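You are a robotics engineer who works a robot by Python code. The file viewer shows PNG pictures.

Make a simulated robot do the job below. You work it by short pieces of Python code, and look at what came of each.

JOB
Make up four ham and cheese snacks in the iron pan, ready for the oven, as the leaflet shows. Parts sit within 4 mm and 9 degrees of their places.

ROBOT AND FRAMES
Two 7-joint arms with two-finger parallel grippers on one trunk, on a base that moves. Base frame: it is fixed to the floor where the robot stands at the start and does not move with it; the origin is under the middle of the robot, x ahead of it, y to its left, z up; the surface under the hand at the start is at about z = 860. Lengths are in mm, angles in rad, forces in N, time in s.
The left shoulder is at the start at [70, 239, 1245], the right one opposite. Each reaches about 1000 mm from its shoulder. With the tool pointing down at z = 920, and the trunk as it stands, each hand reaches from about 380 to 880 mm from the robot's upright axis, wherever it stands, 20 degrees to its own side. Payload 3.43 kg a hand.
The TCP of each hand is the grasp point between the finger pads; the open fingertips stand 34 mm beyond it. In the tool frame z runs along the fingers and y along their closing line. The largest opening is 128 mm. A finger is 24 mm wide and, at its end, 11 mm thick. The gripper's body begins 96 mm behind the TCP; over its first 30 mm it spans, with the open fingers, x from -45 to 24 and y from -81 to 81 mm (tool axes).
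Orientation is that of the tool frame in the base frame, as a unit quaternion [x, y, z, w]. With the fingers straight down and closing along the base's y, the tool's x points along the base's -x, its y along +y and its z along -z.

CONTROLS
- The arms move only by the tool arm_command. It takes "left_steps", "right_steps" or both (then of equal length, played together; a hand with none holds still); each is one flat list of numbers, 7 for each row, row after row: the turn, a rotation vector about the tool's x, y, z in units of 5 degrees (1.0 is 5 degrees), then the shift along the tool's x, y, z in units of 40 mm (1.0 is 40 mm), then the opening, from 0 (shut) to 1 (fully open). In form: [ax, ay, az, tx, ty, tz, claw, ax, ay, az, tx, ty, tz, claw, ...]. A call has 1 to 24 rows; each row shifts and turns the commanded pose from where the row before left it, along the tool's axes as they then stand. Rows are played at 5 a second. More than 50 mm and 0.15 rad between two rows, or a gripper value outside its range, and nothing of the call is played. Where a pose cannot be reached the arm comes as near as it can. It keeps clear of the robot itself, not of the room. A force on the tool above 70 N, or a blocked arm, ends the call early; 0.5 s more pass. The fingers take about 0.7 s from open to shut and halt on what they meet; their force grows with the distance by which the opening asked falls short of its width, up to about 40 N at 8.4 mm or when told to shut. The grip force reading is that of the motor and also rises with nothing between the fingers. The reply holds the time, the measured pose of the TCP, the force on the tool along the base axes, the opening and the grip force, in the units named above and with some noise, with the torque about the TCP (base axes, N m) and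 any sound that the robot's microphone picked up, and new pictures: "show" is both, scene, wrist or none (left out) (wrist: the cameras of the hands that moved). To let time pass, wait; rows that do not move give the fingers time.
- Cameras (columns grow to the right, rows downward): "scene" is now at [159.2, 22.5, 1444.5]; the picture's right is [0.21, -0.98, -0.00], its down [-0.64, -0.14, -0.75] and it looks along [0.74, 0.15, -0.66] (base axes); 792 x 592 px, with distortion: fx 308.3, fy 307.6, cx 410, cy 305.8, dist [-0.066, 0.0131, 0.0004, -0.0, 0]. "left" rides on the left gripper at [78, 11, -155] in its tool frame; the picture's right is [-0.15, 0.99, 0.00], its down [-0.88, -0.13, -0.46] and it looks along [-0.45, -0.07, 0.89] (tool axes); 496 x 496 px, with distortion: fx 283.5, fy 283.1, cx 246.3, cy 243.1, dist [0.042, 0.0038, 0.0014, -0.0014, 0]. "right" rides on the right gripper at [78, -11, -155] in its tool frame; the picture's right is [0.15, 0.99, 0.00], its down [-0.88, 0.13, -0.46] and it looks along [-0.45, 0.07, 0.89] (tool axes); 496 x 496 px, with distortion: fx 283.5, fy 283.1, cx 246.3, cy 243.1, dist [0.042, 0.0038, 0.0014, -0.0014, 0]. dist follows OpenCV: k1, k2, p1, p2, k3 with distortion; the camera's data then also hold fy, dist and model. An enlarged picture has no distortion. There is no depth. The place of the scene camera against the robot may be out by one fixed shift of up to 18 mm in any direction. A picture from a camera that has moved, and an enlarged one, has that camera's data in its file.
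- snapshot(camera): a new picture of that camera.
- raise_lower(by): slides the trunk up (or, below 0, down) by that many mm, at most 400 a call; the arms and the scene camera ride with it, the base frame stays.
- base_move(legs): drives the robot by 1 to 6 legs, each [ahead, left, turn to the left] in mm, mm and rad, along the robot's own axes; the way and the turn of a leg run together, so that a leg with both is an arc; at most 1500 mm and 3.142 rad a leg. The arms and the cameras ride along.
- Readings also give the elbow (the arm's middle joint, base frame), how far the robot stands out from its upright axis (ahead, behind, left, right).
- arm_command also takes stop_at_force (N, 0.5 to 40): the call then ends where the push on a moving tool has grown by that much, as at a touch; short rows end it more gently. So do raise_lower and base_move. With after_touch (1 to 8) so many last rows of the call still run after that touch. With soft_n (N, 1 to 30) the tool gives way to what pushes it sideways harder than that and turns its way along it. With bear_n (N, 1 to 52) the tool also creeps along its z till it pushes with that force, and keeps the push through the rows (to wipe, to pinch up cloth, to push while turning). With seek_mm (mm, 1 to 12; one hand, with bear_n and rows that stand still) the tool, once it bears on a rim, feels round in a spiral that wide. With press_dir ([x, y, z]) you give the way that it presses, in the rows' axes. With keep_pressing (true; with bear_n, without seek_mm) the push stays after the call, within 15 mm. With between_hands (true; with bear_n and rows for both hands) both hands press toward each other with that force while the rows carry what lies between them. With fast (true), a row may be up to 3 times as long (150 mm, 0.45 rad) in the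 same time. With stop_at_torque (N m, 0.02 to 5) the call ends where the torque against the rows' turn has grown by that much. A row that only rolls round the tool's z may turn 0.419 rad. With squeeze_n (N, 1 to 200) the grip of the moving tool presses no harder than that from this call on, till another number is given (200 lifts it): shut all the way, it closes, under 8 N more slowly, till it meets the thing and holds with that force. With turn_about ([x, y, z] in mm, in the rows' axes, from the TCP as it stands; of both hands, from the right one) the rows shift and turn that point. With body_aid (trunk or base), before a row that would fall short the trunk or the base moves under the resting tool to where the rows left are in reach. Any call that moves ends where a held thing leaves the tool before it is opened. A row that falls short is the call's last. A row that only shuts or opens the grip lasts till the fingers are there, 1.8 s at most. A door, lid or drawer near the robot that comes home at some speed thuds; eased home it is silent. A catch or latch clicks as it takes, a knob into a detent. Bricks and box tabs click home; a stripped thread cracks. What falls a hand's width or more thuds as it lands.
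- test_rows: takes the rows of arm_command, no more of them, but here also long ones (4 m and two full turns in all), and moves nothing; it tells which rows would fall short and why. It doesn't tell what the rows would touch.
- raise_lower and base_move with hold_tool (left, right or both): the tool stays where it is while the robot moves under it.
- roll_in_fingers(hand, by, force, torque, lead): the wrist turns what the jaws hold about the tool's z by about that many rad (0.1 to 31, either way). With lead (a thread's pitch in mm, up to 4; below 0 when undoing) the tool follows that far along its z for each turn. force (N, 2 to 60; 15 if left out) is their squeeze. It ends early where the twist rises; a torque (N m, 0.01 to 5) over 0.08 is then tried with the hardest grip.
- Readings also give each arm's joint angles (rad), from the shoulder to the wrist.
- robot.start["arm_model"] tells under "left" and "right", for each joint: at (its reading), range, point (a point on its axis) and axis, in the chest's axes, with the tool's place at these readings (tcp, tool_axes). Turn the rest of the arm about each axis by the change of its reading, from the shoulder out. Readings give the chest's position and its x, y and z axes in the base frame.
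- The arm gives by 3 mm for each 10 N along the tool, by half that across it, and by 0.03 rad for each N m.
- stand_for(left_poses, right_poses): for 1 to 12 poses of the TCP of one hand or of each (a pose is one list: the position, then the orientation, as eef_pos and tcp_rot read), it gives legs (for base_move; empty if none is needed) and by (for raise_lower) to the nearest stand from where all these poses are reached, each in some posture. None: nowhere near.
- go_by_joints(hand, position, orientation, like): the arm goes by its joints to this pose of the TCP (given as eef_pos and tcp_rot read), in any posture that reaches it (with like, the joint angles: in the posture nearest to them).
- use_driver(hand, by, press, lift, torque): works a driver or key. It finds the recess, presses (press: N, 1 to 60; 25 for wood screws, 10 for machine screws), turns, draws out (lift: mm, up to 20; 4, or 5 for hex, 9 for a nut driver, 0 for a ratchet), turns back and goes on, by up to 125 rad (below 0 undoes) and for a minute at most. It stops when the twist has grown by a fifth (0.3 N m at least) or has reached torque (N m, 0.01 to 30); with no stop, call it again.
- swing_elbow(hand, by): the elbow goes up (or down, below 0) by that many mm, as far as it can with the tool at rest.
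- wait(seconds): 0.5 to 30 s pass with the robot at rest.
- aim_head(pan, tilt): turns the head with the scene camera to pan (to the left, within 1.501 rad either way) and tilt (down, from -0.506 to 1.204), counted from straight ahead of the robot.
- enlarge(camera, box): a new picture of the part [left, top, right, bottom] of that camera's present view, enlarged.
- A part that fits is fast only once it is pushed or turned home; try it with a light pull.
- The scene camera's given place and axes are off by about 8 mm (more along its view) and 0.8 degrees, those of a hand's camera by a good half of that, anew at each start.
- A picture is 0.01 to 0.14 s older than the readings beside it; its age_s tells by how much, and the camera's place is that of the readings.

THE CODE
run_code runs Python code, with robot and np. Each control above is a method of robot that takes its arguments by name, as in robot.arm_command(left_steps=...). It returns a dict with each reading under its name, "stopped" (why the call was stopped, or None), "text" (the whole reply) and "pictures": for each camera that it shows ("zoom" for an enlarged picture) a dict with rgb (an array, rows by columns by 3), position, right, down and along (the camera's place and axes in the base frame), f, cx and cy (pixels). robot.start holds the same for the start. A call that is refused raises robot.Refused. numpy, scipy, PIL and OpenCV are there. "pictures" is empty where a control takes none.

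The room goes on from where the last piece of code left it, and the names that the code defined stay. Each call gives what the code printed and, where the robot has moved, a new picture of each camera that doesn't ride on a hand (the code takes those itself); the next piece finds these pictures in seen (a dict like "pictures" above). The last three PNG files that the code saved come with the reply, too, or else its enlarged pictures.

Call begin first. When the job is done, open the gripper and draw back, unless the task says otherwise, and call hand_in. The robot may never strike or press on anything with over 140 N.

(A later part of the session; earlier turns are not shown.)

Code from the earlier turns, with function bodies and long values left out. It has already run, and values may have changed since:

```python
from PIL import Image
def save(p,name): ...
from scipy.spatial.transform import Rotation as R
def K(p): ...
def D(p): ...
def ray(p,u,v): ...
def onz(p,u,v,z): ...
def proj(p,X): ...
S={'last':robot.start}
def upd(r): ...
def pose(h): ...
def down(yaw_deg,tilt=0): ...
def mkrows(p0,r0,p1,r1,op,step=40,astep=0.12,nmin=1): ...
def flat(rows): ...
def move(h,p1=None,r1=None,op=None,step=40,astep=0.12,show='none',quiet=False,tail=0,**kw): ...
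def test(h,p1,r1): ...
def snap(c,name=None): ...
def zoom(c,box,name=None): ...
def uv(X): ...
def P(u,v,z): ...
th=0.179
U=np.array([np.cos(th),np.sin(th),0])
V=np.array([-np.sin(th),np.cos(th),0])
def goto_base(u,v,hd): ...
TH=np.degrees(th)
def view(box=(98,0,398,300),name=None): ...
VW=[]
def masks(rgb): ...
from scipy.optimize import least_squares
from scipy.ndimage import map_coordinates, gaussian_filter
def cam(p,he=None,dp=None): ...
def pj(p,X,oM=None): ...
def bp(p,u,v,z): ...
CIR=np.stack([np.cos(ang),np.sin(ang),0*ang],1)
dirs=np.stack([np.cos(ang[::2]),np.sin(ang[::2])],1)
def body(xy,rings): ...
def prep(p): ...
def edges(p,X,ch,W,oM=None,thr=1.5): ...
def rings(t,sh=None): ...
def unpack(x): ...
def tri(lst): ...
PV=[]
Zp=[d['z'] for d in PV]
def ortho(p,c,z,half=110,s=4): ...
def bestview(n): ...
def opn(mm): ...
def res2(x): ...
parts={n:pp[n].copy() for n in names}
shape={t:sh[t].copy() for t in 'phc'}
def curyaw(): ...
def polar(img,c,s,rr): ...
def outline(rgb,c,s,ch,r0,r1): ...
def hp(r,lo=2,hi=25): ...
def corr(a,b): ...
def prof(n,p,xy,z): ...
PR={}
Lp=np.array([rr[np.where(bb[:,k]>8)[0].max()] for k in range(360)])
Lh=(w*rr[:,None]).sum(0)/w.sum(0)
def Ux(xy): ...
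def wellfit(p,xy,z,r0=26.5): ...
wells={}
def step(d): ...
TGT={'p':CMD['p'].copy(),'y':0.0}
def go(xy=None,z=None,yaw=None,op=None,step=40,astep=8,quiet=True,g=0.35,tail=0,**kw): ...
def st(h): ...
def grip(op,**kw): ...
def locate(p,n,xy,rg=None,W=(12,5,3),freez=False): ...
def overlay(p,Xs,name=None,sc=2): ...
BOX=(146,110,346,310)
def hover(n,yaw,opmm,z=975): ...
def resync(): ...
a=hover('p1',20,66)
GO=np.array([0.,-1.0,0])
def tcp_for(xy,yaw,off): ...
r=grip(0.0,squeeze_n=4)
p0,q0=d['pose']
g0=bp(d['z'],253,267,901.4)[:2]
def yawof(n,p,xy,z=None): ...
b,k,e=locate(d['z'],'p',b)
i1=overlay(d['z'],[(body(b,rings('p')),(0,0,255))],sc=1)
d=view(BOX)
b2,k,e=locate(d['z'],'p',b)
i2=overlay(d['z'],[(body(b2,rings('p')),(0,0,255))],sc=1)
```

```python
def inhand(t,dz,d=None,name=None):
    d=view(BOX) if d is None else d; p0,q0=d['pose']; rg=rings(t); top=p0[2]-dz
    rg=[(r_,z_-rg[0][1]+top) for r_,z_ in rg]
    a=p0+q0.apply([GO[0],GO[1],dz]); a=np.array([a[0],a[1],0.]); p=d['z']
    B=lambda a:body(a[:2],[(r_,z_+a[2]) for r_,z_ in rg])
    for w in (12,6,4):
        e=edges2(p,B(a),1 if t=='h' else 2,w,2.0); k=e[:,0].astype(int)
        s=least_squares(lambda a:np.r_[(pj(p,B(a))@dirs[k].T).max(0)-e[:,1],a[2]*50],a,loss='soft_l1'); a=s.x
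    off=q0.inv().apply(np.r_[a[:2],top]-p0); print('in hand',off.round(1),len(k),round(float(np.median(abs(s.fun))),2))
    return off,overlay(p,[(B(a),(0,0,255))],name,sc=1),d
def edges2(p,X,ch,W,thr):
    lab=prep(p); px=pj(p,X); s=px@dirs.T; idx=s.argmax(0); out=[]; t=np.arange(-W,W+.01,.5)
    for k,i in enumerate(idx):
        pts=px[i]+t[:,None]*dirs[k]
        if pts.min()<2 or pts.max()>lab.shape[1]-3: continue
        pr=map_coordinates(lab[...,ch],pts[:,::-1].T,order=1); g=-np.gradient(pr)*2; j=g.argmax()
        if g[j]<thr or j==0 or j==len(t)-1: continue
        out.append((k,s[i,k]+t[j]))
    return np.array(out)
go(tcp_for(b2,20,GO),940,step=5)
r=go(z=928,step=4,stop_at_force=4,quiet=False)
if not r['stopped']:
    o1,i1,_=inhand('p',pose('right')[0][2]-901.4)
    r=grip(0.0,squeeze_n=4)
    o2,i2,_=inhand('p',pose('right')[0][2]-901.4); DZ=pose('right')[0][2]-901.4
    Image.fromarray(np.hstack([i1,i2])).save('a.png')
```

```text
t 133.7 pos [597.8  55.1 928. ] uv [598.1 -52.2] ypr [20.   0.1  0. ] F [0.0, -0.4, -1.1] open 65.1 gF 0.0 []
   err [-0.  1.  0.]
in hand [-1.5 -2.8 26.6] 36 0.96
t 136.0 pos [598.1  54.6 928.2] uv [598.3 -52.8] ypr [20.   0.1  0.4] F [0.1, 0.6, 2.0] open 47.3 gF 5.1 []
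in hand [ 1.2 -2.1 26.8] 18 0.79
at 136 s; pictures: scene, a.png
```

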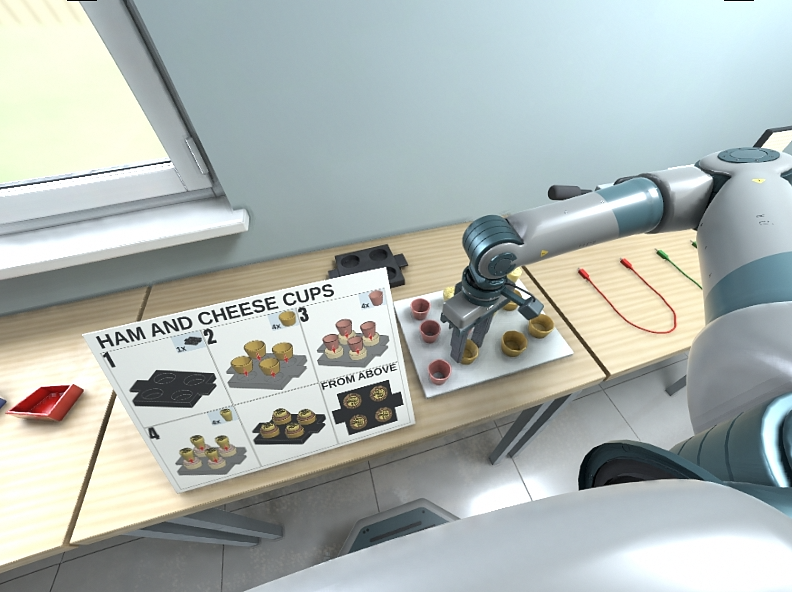

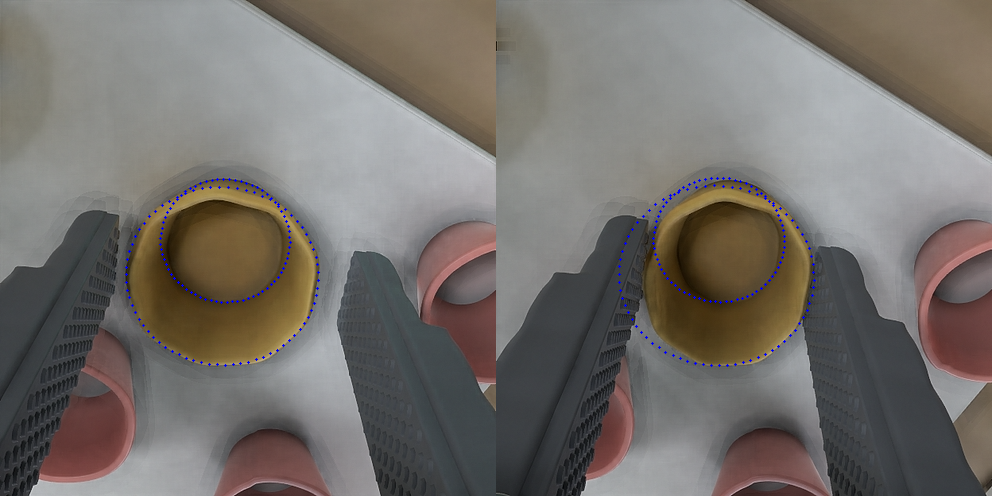

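```python
r=grip(0.0,squeeze_n=1.5)
upd(robot.wait(seconds=1)); st('right')
o2,i1,_=inhand('p',DZ)
r=grip(opn(62))
o2,i2,d=inhand('p',DZ)
Image.fromarray(np.hstack([i1,i2])).resize((1488,744)).save('a.png')
```

```text
t 137.1 pos [599.2  54.1 929.6] uv [599.3 -53.4] ypr [20.   0.1  0.4] F [0.0, 0.4, 1.0] open 46.8 gF 2.5 []
t 138.1 pos [599.2  54.1 929.6] uv [599.3 -53.4] ypr [20.   0.1  0.4] F [-0.6, 0.6, 2.6] open 46.8 gF 2.7 []
in hand [ 0.6 -2.  28.2] 18 0.81
t 139.6 pos [597.2  53.9 928.7] uv [597.3 -53.3] ypr [20.   0.1  0.4] F [0.3, -0.6, 0.0] open 61.7 gF 0.1 []
in hand [-1.5 -0.6 28.2] 25 1.11
at 140 s; pictures: scene, a.png
```

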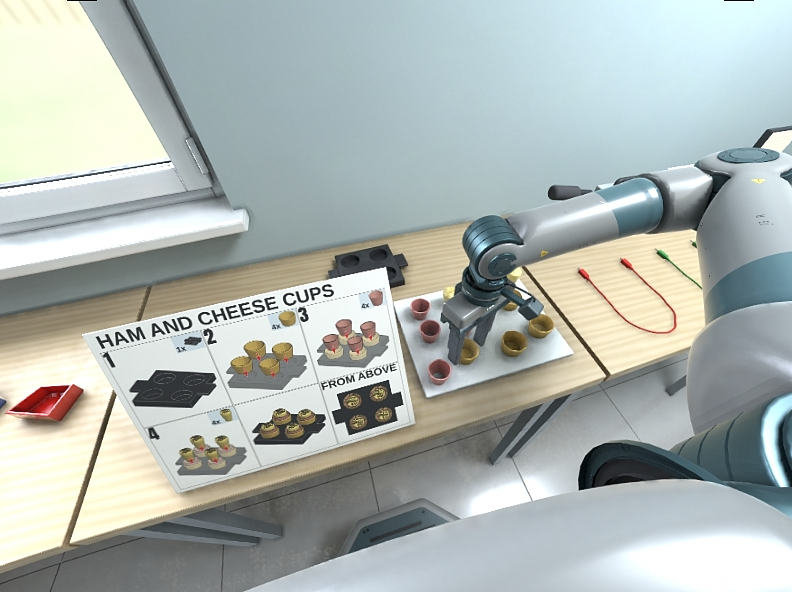

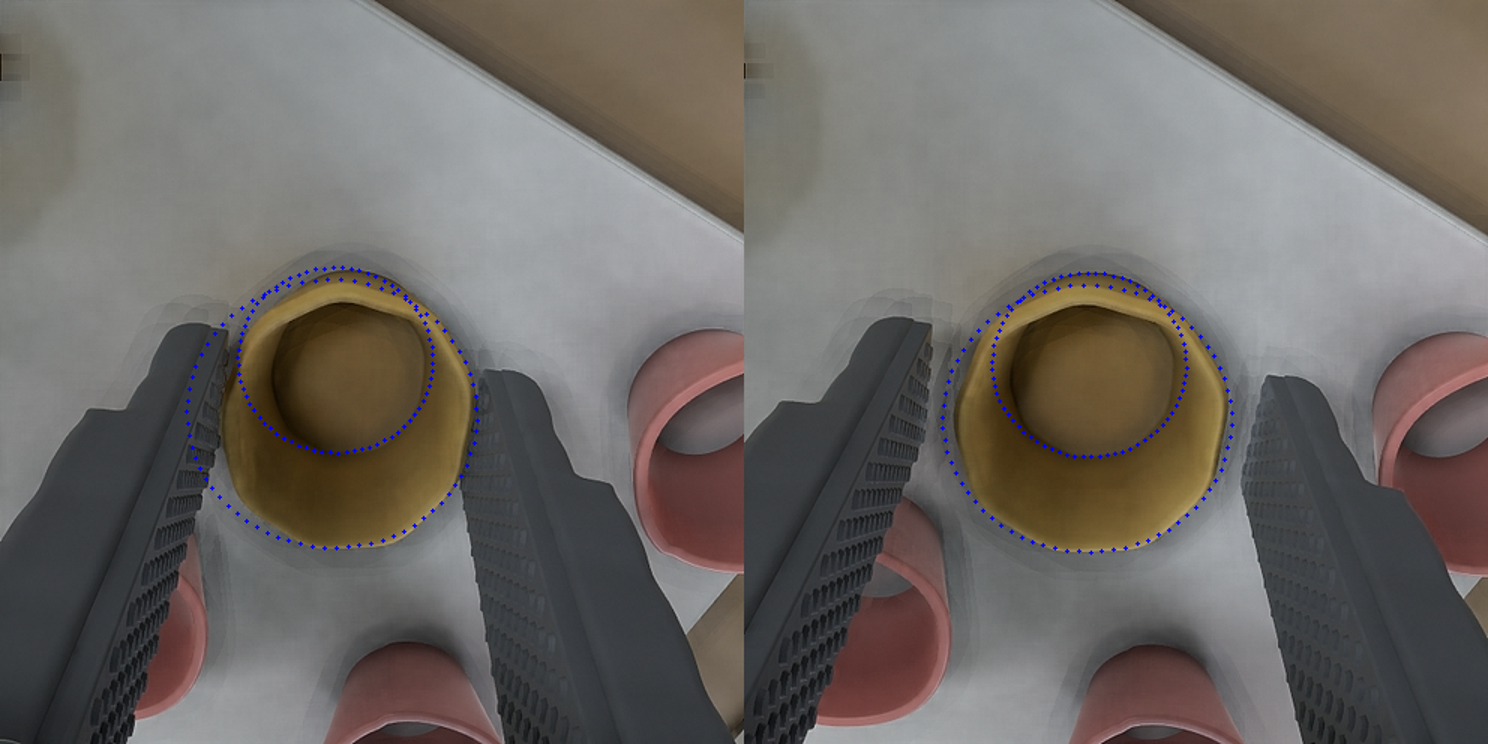

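```python
upd(robot.wait(seconds=5))
go(z=975,step=8); c0=b2[:2]
go(c0+down(TH+20).apply([-70,0,0])[:2],975)
d=view((166,20,326,180)); b,k,e=locate(d['z'],'p',c0); print(b,k,e,yawof('p1',d['z'],b))
pr=prof('p1',d['z'],b,901.4); print('diam by dir',[(a_,round(pr[a_]+pr[a_+180],1)) for a_ in range(0,180,10)])
pr0=np.roll(PR['p4'],40-108)+26.8; print('orig       ',[(a_,round(pr0[a_]+pr0[a_+180],1)) for a_ in range(0,180,10)])
overlay(d['z'],[(body(b,rings('p')),(0,0,255))],'a.png')
```

```text
[598.993  53.571  -0.001] 18 1.2908815980457575 [(37, np.float64(0.91)), (-43, np.float64(0.87)), (118, np.float64(0.87))]
diam by dir [(0, np.float64(50.6)), (10, np.float64(50.1)), (20, np.float64(49.9)), (30, np.float64(50.3)), (40, np.float64(50.8)), (50, np.float64(51.2)), (60, np.float64(51.8)), (70, np.float64(52.6)), (80, np.float64(52.8)), (90, np.float64(52.4)), (100, np.float64(52.5)), (110, np.float64(53.2)), (120, np.float64(53.0)), (130, np.float64(52.7)), (140, np.float64(52.9)), (150, np.float64(52.8)), (160, np.float64(51.9)), (170, np.float64(50.9))]
orig        [(0, np.float64(53.4)), (10, np.float64(53.0)), (20, np.float64(53.0)), (30, np.float64(53.3)), (40, np.float64(53.5)), (50, np.float64(53.9)), (60, np.float64(54.1)), (70, np.float64(54.1)), (80, np.float64(53.9)), (90, np.float64(53.4)), (100, np.float64(53.2)), (110, np.float64(53.1)), (120, np.float64(53.3)), (130, np.float64(53.7)), (140, np.float64(54.0)), (150, np.float64(54.1)), (160, np.float64(54.0)), (170, np.float64(53.8))]
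at 148 s; pictures: scene, a.png
```

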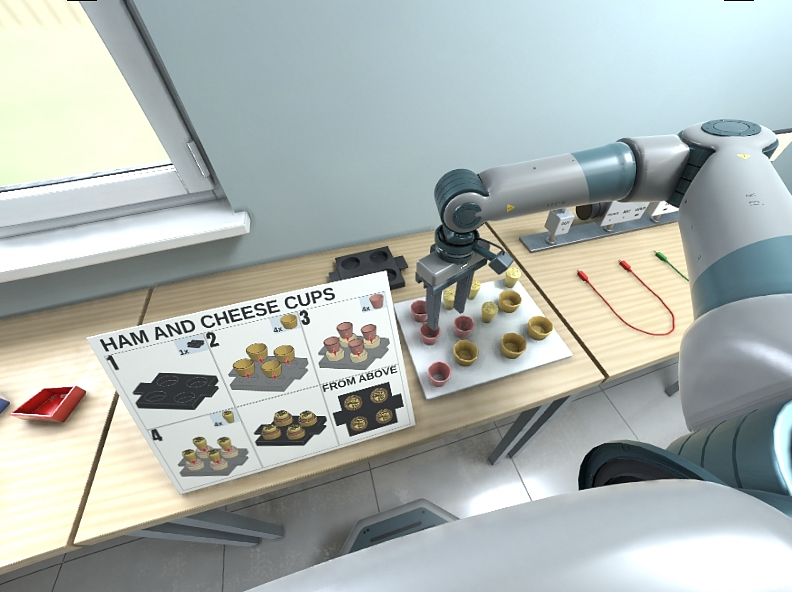

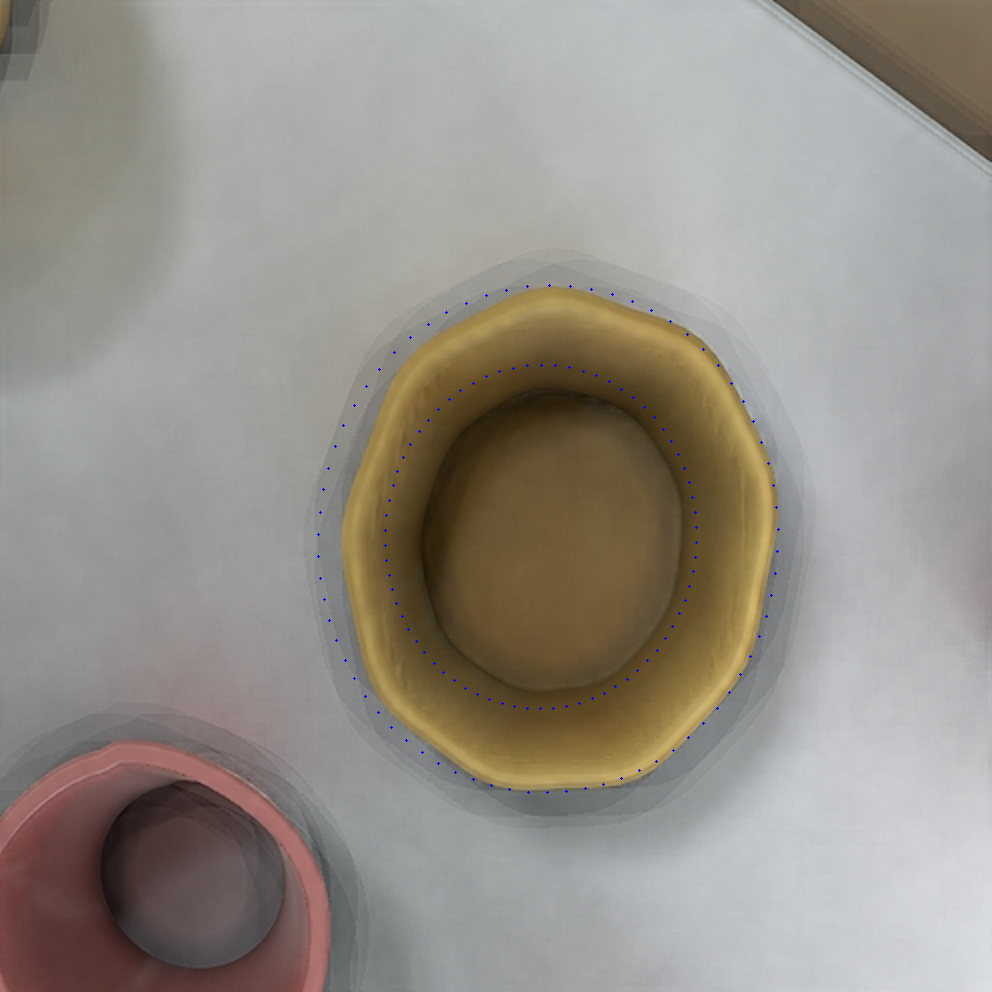

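```python
c0=bp(d['z'],280,270,901.4)[:2]; print(c0)
def locate(p,n,xy,rg=None,W=(14,10,8),thr=1.2):
    rg=rings(n[0]) if rg is None else rg; a=np.array([xy[0],xy[1],0.])
    B=lambda a:body(a[:2],rg)
    for w in W:
        e=edges2(p,B(a),1 if n[0]=='h' else 2,w,thr); k=e[:,0].astype(int)
        s=least_squares(lambda a:(pj(p,B(a))@dirs[k].T).max(0)-e[:,1],a[:2],loss='soft_l1',f_scale=3); a=s.x
    return a,len(k),round(float(np.median(abs(s.fun))),2)
b,k,e=locate(d['z'],'p',c0,W=(20,16,14),thr=.8); print(b,k,e)
go(tcp_for(b,20,GO),975,op=opn(62)); go(z=944,step=8)
d=view(BOX); b2,k,e=locate(d['z'],'p',b); print(b2,k,e)
assert np.linalg.norm(b2-b)<3
go(tcp_for(b2,20,GO),940,step=5)
r=go(z=928,step=4,stop_at_force=3,quiet=False)
if not r['stopped']:
    r=grip(opn(48.5),squeeze_n=1.2); DZ=pose('right')[0][2]-901.4
    o2,i1,_=inhand('p',DZ); st('right')
    go(z=938,step=3,quiet=False)
    o2,i2,_=inhand('p',DZ); st('right')
    Image.fromarray(np.hstack([i1,i2])).resize((1488,744)).save('a.png')
```

```text
[597.003  53.825]
[598.462  54.813] 36 3.49
[599.4    55.035] 35 2.1
t 153.1 pos [598.7  55.4 928. ] uv [599.  -52.1] ypr [20.1 -0.1  0.1] F [0.0, -0.3, -0.8] open 61.7 gF 0.0 []
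   err [-0.2 -0.5  0. ]
t 154.4 pos [598.   57.  927.8] uv [598.6 -50.4] ypr [20.1 -0.1 -0.1] F [0.1, 0.8, 1.4] open 49.1 gF 1.6 []
in hand [ 0.1 -1.2 26.4] 20 0.57
t 154.9 pos [598.   57.  927.8] uv [598.6 -50.4] ypr [20.1 -0.1 -0.1] F [0.0, -0.7, 0.7] open 49.0 gF 1.0 []
t 156.1 pos [599.5  56.  938.7] uv [599.9 -51.6] ypr [20.1 -0.1 -0.1] F [-0.9, 0.5, -0.8] open 49.0 gF 1.6 []
   err [0.6 0.1 0.7]
in hand [ 1.8 -2.2 26.4] 19 0.71
t 156.6 pos [599.5  56.  938.9] uv [599.9 -51.6] ypr [20.1 -0.1 -0.1] F [0.4, -0.5, -0.6] open 49.0 gF 1.7 []
at 157 s; pictures: scene, a.png
```

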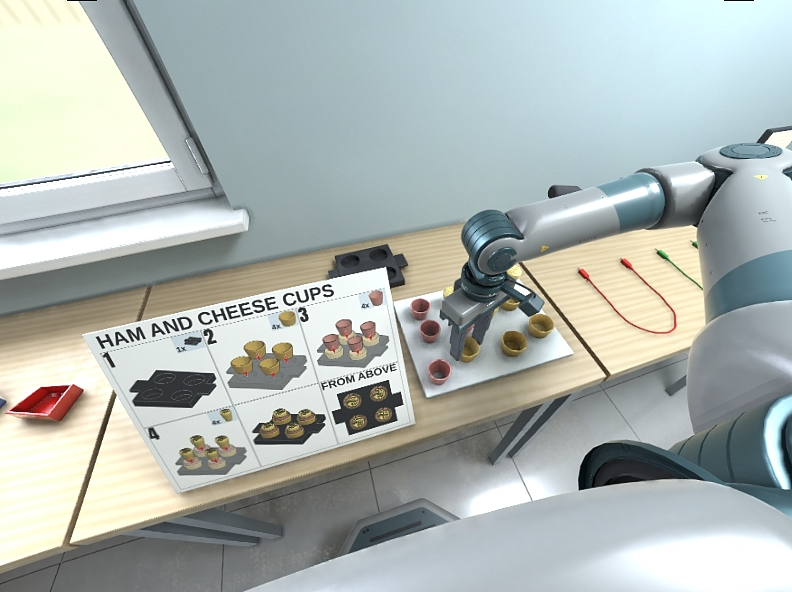

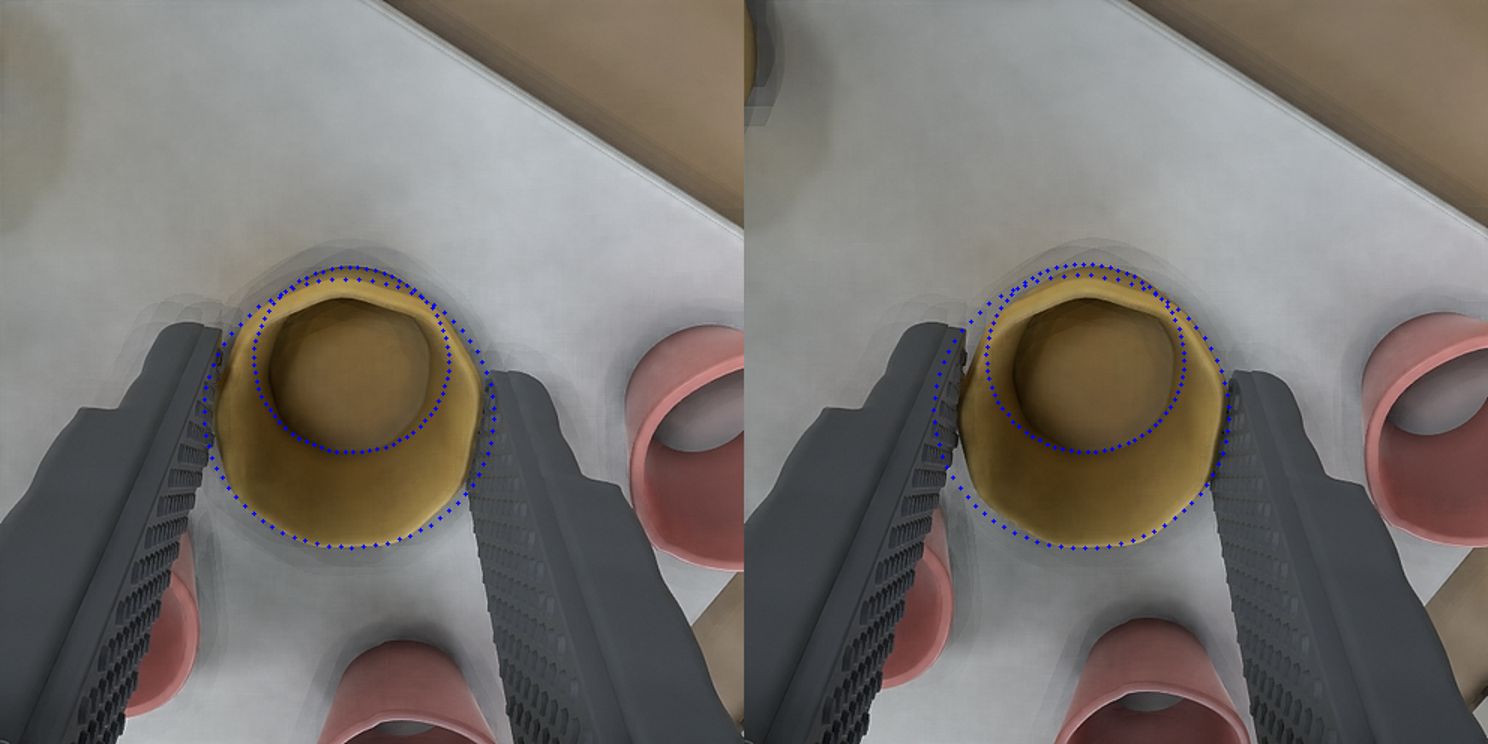

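```python
go(z=1000,step=12)
rel=[]
for d_ in VW+PV:
    p0,q0=d_['pose']; z_=d_['z']; M=np.stack([z_['right'],z_['down'],z_['along']],1)
    rel.append(np.r_[q0.inv().apply(np.array(z_['position'])-p0),(q0.inv()*R.from_matrix(M)).as_rotvec()])
rel=np.array(rel); print(np.median(rel,0),rel.std(0)); print((rel-np.median(rel,0))*[1,1,1,1e3,1e3,1e3])
for i in range(4):
    d_=view(BOX); print(d_['pose'][0],d_['pose'][1].as_quat(),d_['p']['position'],d_['z']['position'],d_['z']['along'])
```

```text
[  78.152  -11.608 -154.872   -0.39    -0.336    1.396] [1.089 0.93  1.102 0.001 0.001 0.001]
[[ 0.839  1.332  1.768 -0.338 -2.538  1.138]
 [-1.401  0.428 -0.867  2.924  1.184  0.345]
 [-2.011 -0.757 -0.12   0.459 -0.671 -0.319]
 [ 0.618 -0.056  0.    -2.09   0.749 -0.056]
 [-0.939 -0.438  0.098 -2.13   1.476 -1.202]
 [-1.267 -1.492 -0.3   -0.926  0.669  0.673]
 [ 0.303  0.988 -0.893  1.565 -0.749 -2.216]
 [ 1.191  0.    -0.165  0.512  0.249 -1.01 ]
 [ 0.    -0.723 -0.167 -0.948  1.665 -1.431]
 [-1.317 -1.271 -0.968  0.16  -0.727  0.848]
 [ 0.353  0.159  0.063  1.421 -2.361  0.883]
 [ 0.46  -1.421  0.936  0.936  0.     1.326]
 [ 0.968  0.757 -2.259  0.     0.304  0.074]
 [-2.189 -0.39   2.151 -0.67  -0.997 -2.02 ]
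 [-0.276  1.29  -1.916  0.693 -0.821  0.   ]
 [ 1.592  1.115  0.479 -0.29   1.407 -2.338]
 [-1.368  0.071  1.384 -1.033 -1.032 -0.984]
 [-0.147 -0.707  0.94  -0.881 -1.366  2.331]
 [ 0.325  1.477  0.038  0.824  1.167  2.287]]
[ 598.1   54.5 1000.3] [-0.262  0.965 -0.001  0.001] [ 536.1    6.6 1153.8] [ 536.1    6.6 1153.8] [ 0.356  0.285 -0.89 ]
[ 598.1   54.6 1000.2] [-0.262  0.965 -0.001  0.001] [ 536.2    6.6 1153.7] [ 536.2    6.6 1153.7] [ 0.356  0.285 -0.89 ]
[ 598.1   54.6 1000.2] [-0.262  0.965 -0.001  0.001] [ 536.2    6.6 1153.7] [ 536.2    6.6 1153.7] [ 0.356  0.285 -0.89 ]
[ 598.1   54.5 1000.2] [-0.262  0.965 -0.001  0.001] [ 536.2    6.6 1153.7] [ 536.2    6.6 1153.7] [ 0.356  0.285 -0.89 ]
at 160 s; pictures: scene, 266_zoom.png, 269_zoom.png, 272_zoom.png
```

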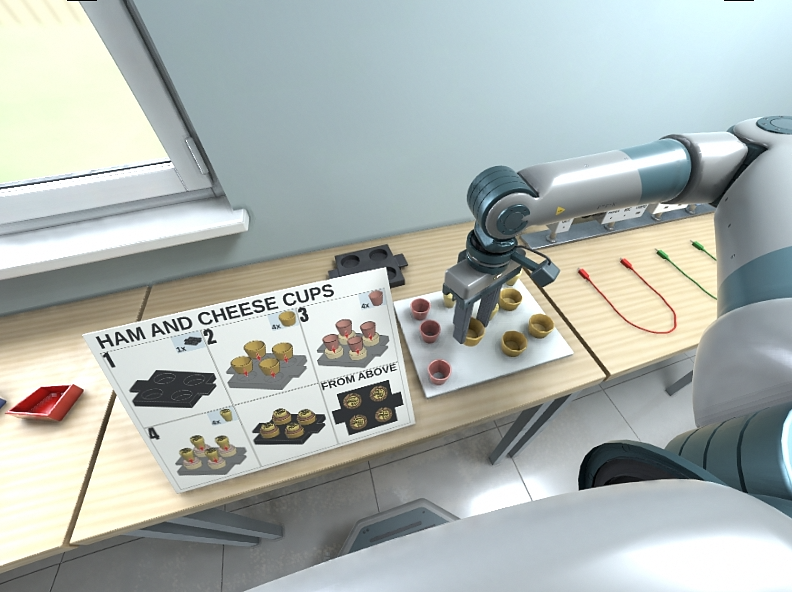

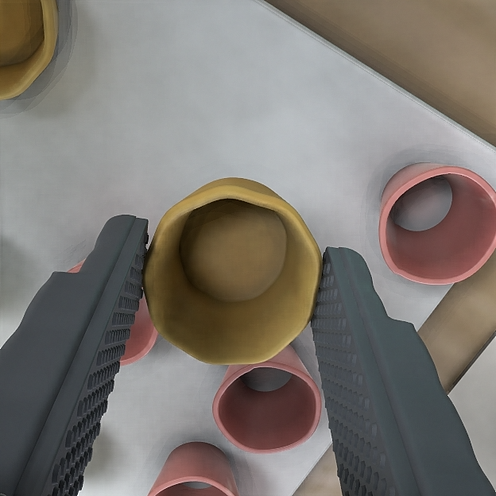

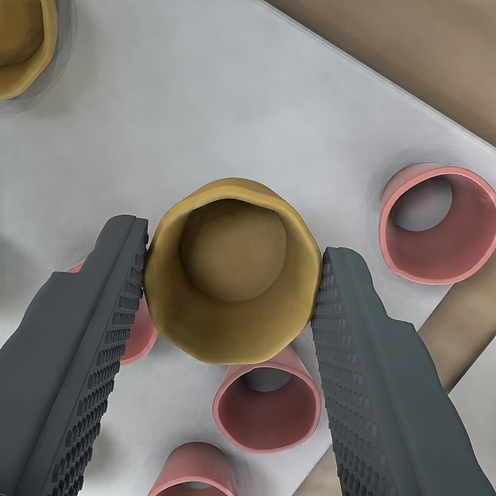

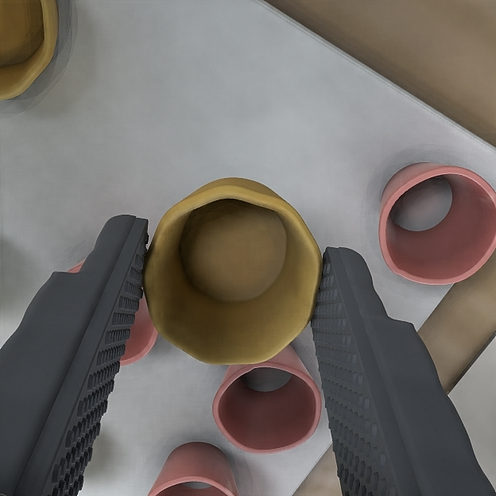

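```python
MT=rel.mean(0); MR=R.from_rotvec(MT[3:]); print(MT)
def view(box=BOX,name=None,wt=0.5):
    upd(robot.wait(seconds=wt))
    z=zoom('right',box,name); p1,q1=pose('right')
    qc=R.from_matrix(np.stack([z['right'],z['down'],z['along']],1))*MR.inv(); p2=np.array(z['position'])-qc.apply(MT[:3])
    q=R.concatenate([q1,qc]).mean(); p=(p1+p2+TGT['p'])/3 if np.linalg.norm(TGT['p']-p1)<4 else (p1+p2)/2
    M=(q*MR).as_matrix(); z=dict(z); z.update(position=p+q.apply(MT[:3]),right=M[:,0],down=M[:,1],along=M[:,2])
    return dict(z=z,pose=(p,q))
_go=go
def go(*a,**k):
    k.setdefault('g',0.15); return _go(*a,**k)
def inhand(t,dz,d=None,name=None):
    d=view(BOX) if d is None else d; p0,q0=d['pose']; rg=rings(t); p=d['z']
    def B(a): return p0+q0.apply(np.vstack([CIR*[r_*a[2],r_*a[3],1]+[a[0],a[1],dz+rg[0][1]-z_] for r_,z_ in rg]))
    a=np.array([0,-1.2,1,min(1,(S['last']['right_opening']+.5)/2/rg[0][0])]); a0=a.copy()
    for w in (12,7,5):
        e=edges2(p,B(a),1 if t=='h' else 2,w,1.5); k=e[:,0].astype(int)
        s=least_squares(lambda a:np.r_[(pj(p,B(a))@dirs[k].T).max(0)-e[:,1],(a[2:]-a0[2:])*100],a,loss='soft_l1',f_scale=2); a=s.x
    print('in hand',a.round(2),len(k),round(float(np.median(abs(s.fun))),2))
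    return a[:2],overlay(p,[(B(a),(0,0,255))],name,sc=1),d
off,i1,_=inhand('p',DZ)
go(P(800,-20,0),1000,0,step=20)
yw=-17
go(wells['FL']-20*U[:2],975,yw,step=20)
print(uv(S['last']['right_elbow']))
d=view((96,40,396,340)); off,i2,_=inhand('p',DZ); st('right')
i3=overlay(d['z'],[(body(w,[(26.4,878)]),(255,0,0)) for w in wells.values()],sc=1)
for k_,w in wells.items(): print(k_,(wellfit(d['z'],w,878)[0]-w).round(1))
Image.fromarray(np.hstack([i1,i2,i3])).save('a.png')
```

```text
[  77.927  -11.589 -154.862   -0.39    -0.336    1.396]
in hand [0.13 0.29 1.01 0.91] 36 0.72
[ 676.921  -84.777 1245.9  ]
in hand [0.18 0.19 1.01 0.92] 36 0.52
t 168.0 pos [909.5 291.6 972.8] uv [946.9 125. ] ypr [-16.9   0.2  -0. ] F [-0.5, -1.0, -1.0] open 49.0 gF 1.4 []
FL [-3.1  2.4]
FR [1.2 0. ]
NL [ 0.6 -0.2]
NR [ 0.9 -0.4]
at 168 s; pictures: scene, a.png
```

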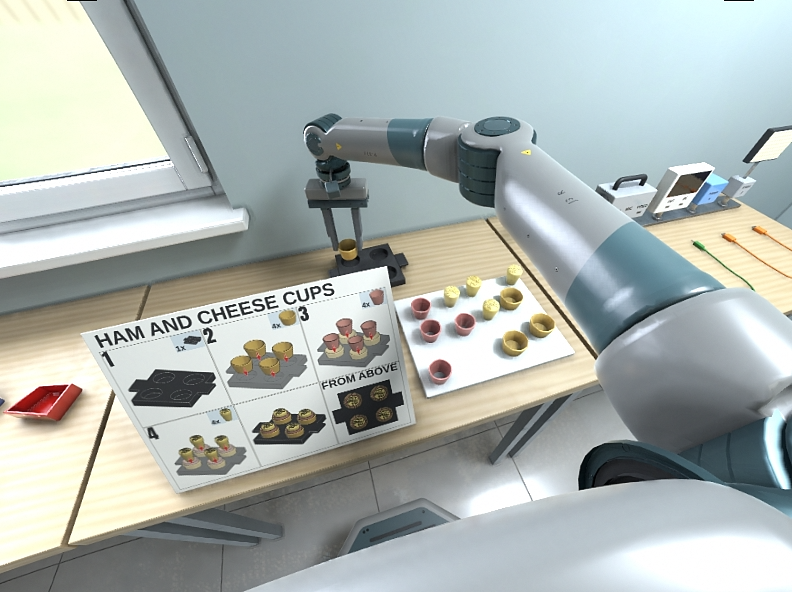

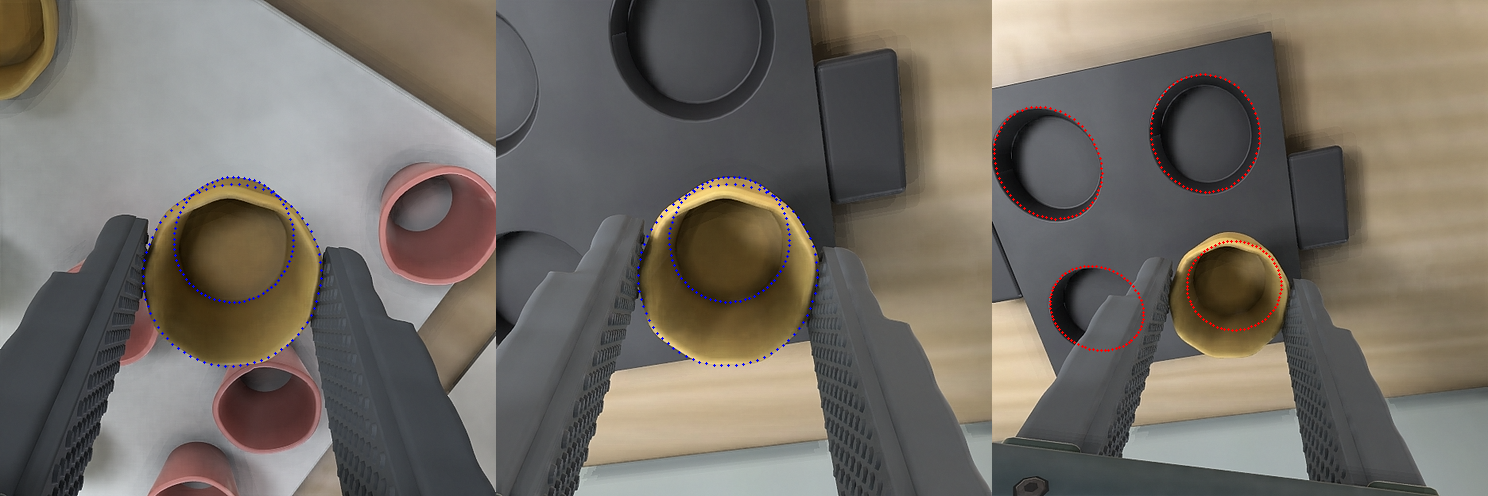

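```python
GO=np.zeros(3)
for k_ in wells: wells[k_]=wells[k_]+np.array([0.4,-0.1])
go(tcp_for(wells['FL'],yw,off),948,yw,step=8,quiet=False)
d=view((96,40,396,340)); sh_=np.mean([wellfit(d['z'],wells[k_],878)[0]-wells[k_] for k_ in ['NL','NR']],0); print('shift',sh_, d['pose'][0]-TGT['p'])
i1=overlay(d['z'],[(body(w,[(26.4,878)]),(255,0,0)) for w in wells.values()],sc=1)
assert np.linalg.norm(sh_)<2.5
go(tcp_for(wells['FL']+sh_*0.5,yw,off),934,step=4,stop_at_force=2.5,quiet=False)
o2,i2,_=inhand('p',DZ)
r=go(z=924.5,step=2,stop_at_force=2,quiet=False)
o2,i3,_=inhand('p',DZ); print(S['last']['right_mean force'])
Image.fromarray(np.hstack([i1,i2,i3])).save('a.png')
zoom('scene',[315,215,415,290],'b.png')
```

```text
t 169.9 pos [929.6 294.5 946.3] uv [967.2 124.3] ypr [-16.9   0.2  -0. ] F [-0.4, 0.5, -0.8] open 49.0 gF 1.3 []
   err [ 0.   0.6 -1.7]
shift [ 0.291 -0.889] [ 0.365 -0.649  0.071]
t 171.7 pos [928.8 292.4 933.7] uv [966.  122.4] ypr [-17.1   0.1   0.1] F [-0.6, -0.3, 0.5] open 49.0 gF 1.0 []
   err [-0.9 -1.  -0.3]
in hand [0.15 0.21 1.01 0.92] 36 0.54
t 173.8 pos [930.4 293.6 923.2] uv [967.8 123.3] ypr [-17.1   0.2   0.1] F [-0.1, 0.6, 0.3] open 49.0 gF 1.5 []
   err [ 0.7  0.2 -1.3]
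in hand [0.15 0.16 1.01 0.92] 35 0.73
[0.0, 0.2, -0.59]
at 174 s; pictures: scene, a.png, b.png
```

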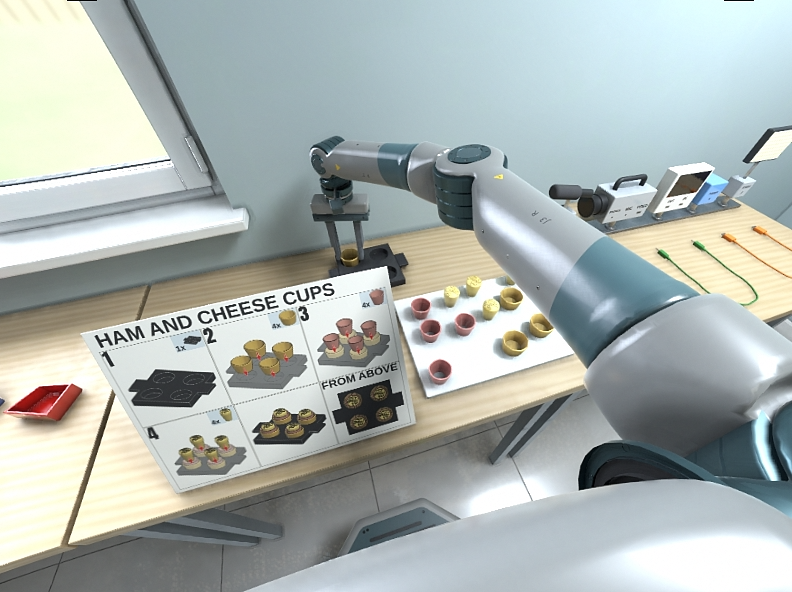

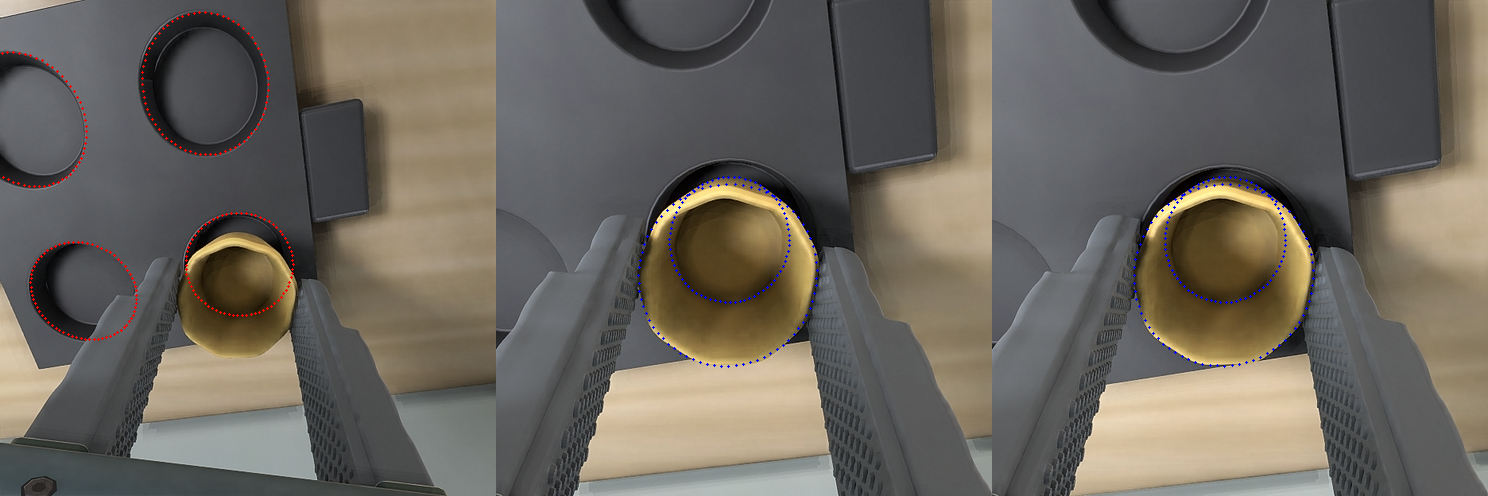

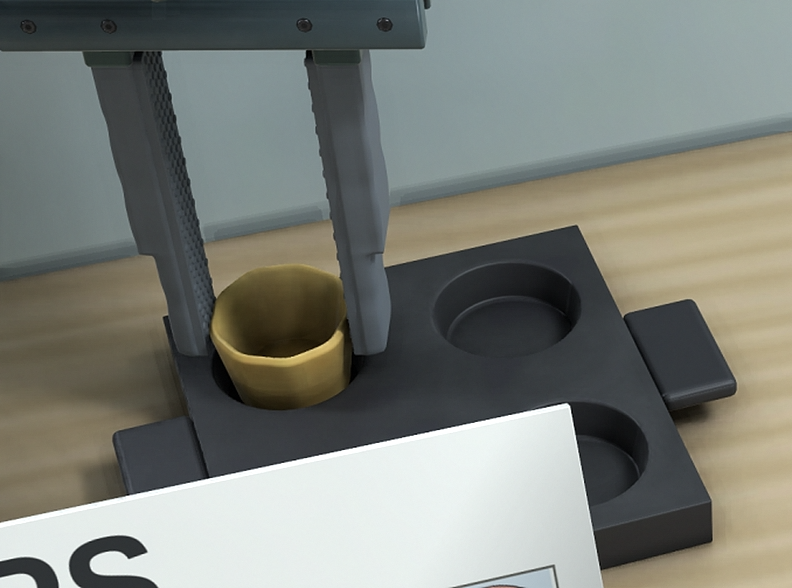

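```python
def fz(t=1.0):
    r=upd(robot.wait(seconds=t)); return np.array(r['right_mean force'])
def settle(zmin,thr=0.5,dz=1.0):
    f0=fz(); print('f0',f0)
    while TGT['p'][2]-dz>=zmin-1e-6:
        go(z=TGT['p'][2]-dz,g=0.0); f=fz(); print(round(TGT['p'][2],1),pose('right')[0][2],f)
        if f[2]-f0[2]>thr: return True
    return False
print(settle(918.5))
o2,i3,_=inhand('p',DZ); Image.fromarray(i3).save('a.png')
```

```text
f0 [ 0.06 -0.09 -0.2 ]
923.5 923.2 [-0.32  0.1  -0.29]
922.5 923.2 [ 0.   -0.06 -0.31]
921.5 922.7 [ 0.16 -0.2   0.12]
920.5 922.3 [-0.16  0.9   1.94]
True
in hand [-0.02  0.26  1.02  0.93] 35 0.6
at 181 s; pictures: scene, a.png
```

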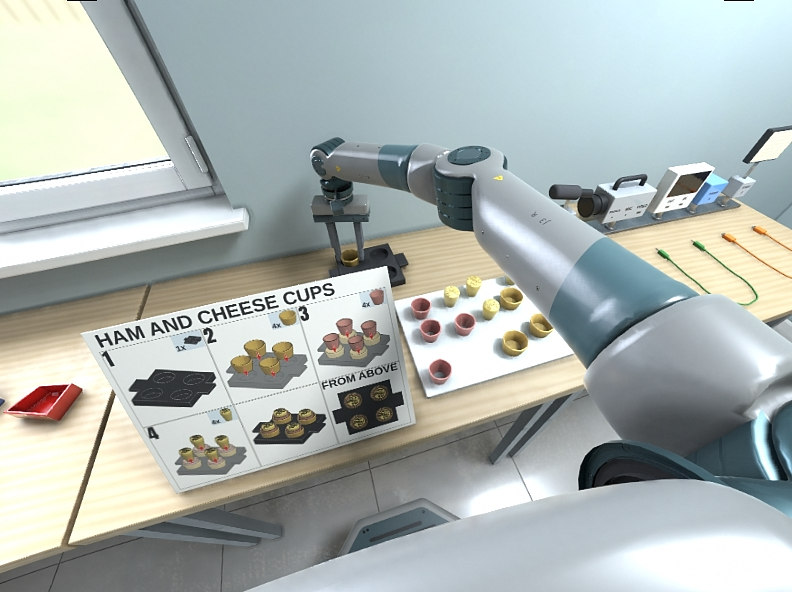

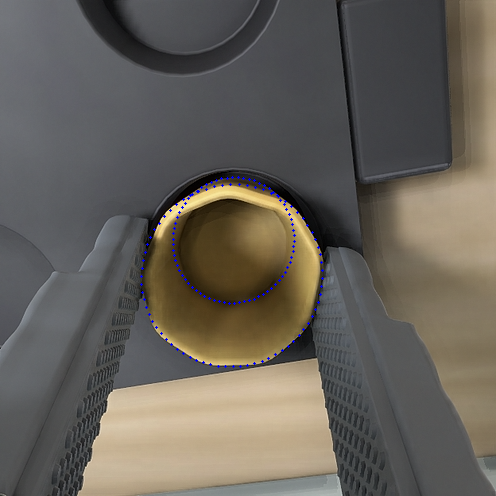

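```python
go(z=921.3,g=0); grip(opn(60)); go(z=945,step=6); go(z=985,step=15)
go(wells['FL']-25*V[:2]+15*U[:2],985,0,op=opn(100))
d=view((126,60,366,300))
ZP=901.4-6
b,k,e=locate(d['z'],'p',wells['FL'],rg=[(26.3,ZP)]); 
sh_=np.mean([wellfit(d['z'],wells[k_],878)[0]-wells[k_] for k_ in ['NL','FR']],0); print('pan shift',sh_,'cup off',b-wells['FL']-sh_,k,e, yawof('p1',d['z'],b,ZP))
overlay(d['z'],[(body(w+sh_,[(26.4,878)]),(255,0,0)) for w in wells.values()]+[(body(b,[(26.3,ZP)]),(0,0,255))],'a.png')
```

```text
t 182.7 pos [930.9 292.7 921.8] uv [968.1 122.3] ypr [-17.    0.1   0.2] F [-0.2, 0.4, 0.4] open 60.1 gF 0.0 []
pan shift [0.694 0.913] cup off [-0.656 -1.377] 36 1.01 [(-1, np.float64(0.98)), (-81, np.float64(0.92)), (80, np.float64(0.91))]
at 187 s; pictures: scene, a.png
```

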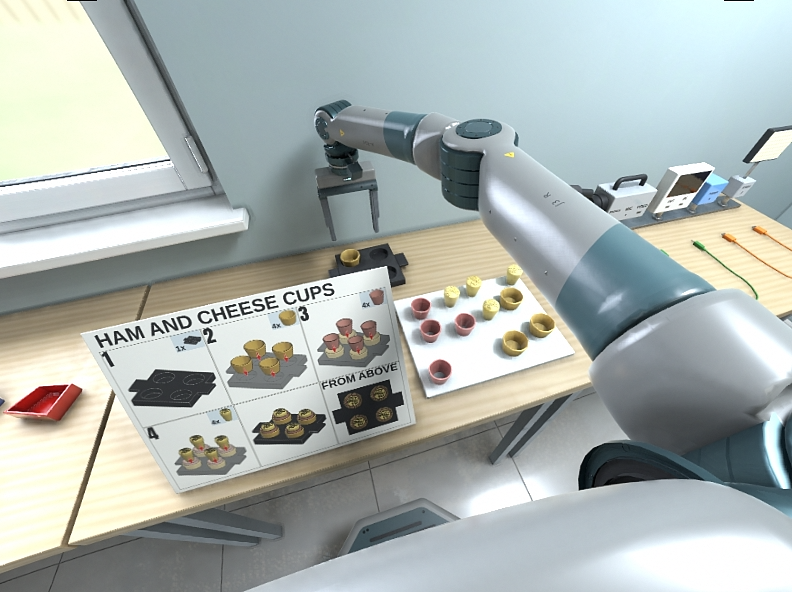

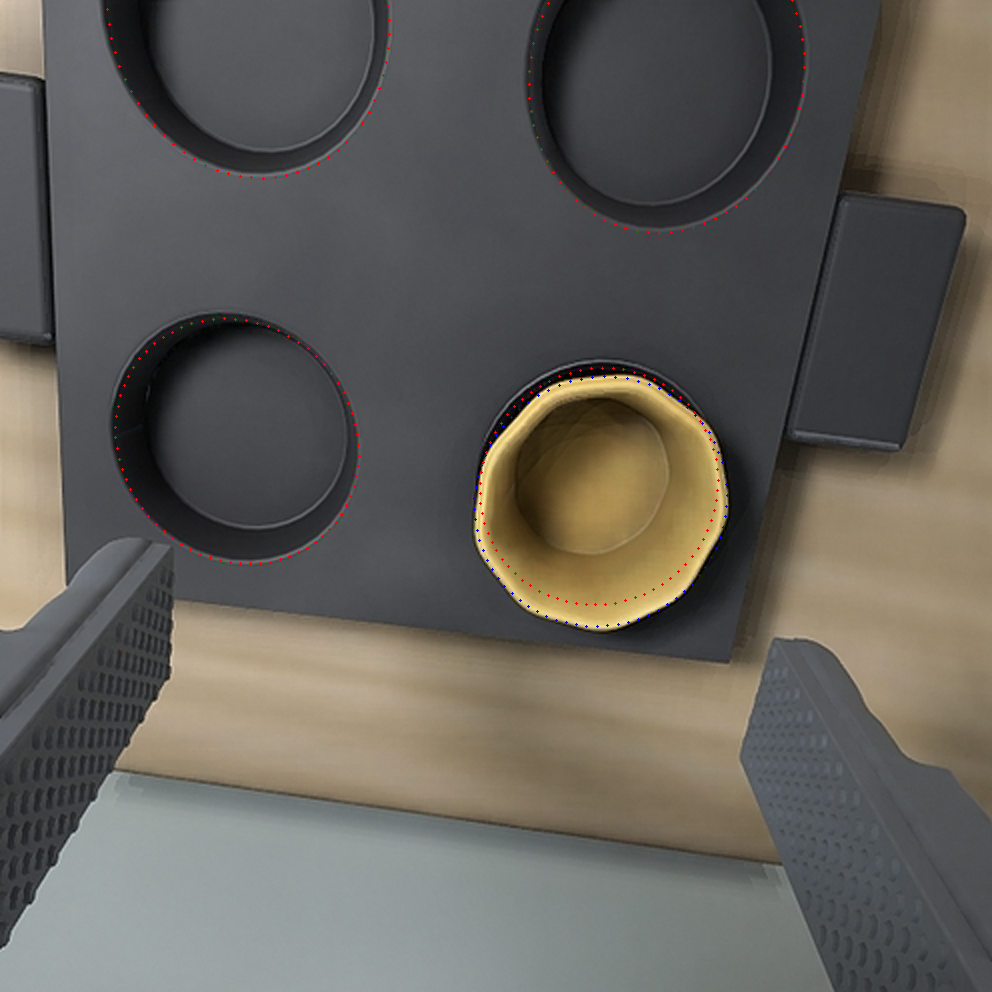

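```python
PAN={'c':np.mean(list(wells.values()),0),'a':th+np.radians(1.9),'h':77.3}
def panfit(p,W=5,freeh=False,verbose=False):
    lab=prep(p); o,M=cam(p); rowsA=[];rowsb=[]; t=np.arange(-W,W+.01,.1)
    for s in range(4):
        an=PAN['a']+s*np.pi/2; n=np.array([np.cos(an),np.sin(an),0]); tg=np.array([-n[1],n[0],0]); c=Ux(PAN['c'])
        z=858 if (o-c)@n>PAN['h'] else 878
        for l in np.arange(-72,72.1,3):
            if s%2==1 and abs(l)<34: continue
            pts=pj(p,c+[0,0,z]+tg*l+(PAN['h']+t[:,None])*n)
            if pts.min()<2 or pts.max()>lab.shape[0]-3: continue
            L=map_coordinates(lab[...,0],pts[:,::-1].T,order=1); B=map_coordinates(lab[...,2],pts[:,::-1].T,order=1)
            if B[-8:].mean()<8 or B[:8].mean()>4: continue
            j=np.gradient(L+B).argmax()
            if j in (0,len(t)-1): continue
            rowsA.append([n[0],n[1],-l/100,1]); rowsb.append(t[j])
    A=np.array(rowsA);b=np.array(rowsb)
    s=least_squares(lambda a:np.r_[A@a-b,a[:2]*0.05,a[2]*.5,a[3]*(0.01 if freeh else 2)],np.zeros(4),loss='soft_l1',f_scale=.3)
    if verbose: print('panfit',s.x.round(2),len(b),(A[:,:2]**2).sum(0).round(0),round(float(np.median(abs(s.fun))),2))
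    return s.x
ls=[]
for p in Zp+[d['z']]:
    a=panfit(p,freeh=True,verbose=True); ls.append(a)
    if p is not d['z']: print('  wells-mean minus square centre',np.mean([wellfit(p,w,878)[0] for w in wells.values()],0)-PAN['c']-a[:2])
```

```text
panfit [-1.64  0.6   0.15  0.47] 127 [89. 38.] 0.12
  wells-mean minus square centre [0.159 0.007]
panfit [0.75 0.5  0.06 0.25] 145 [96. 49.] 0.12
  wells-mean minus square centre [ 0.077 -0.149]
panfit [ 0.13 -0.21 -0.15  0.55] 135 [89. 46.] 0.08
  wells-mean minus square centre [ 0.091 -0.16 ]
panfit [-1.27 -0.26  0.07  0.47] 133 [81. 52.] 0.08
  wells-mean minus square centre [0.104 0.048]
panfit [-0.77  0.59  0.15  1.08] 66 [37. 29.] 0.18
at 187 s; pictures: none, as the robot has not moved
```

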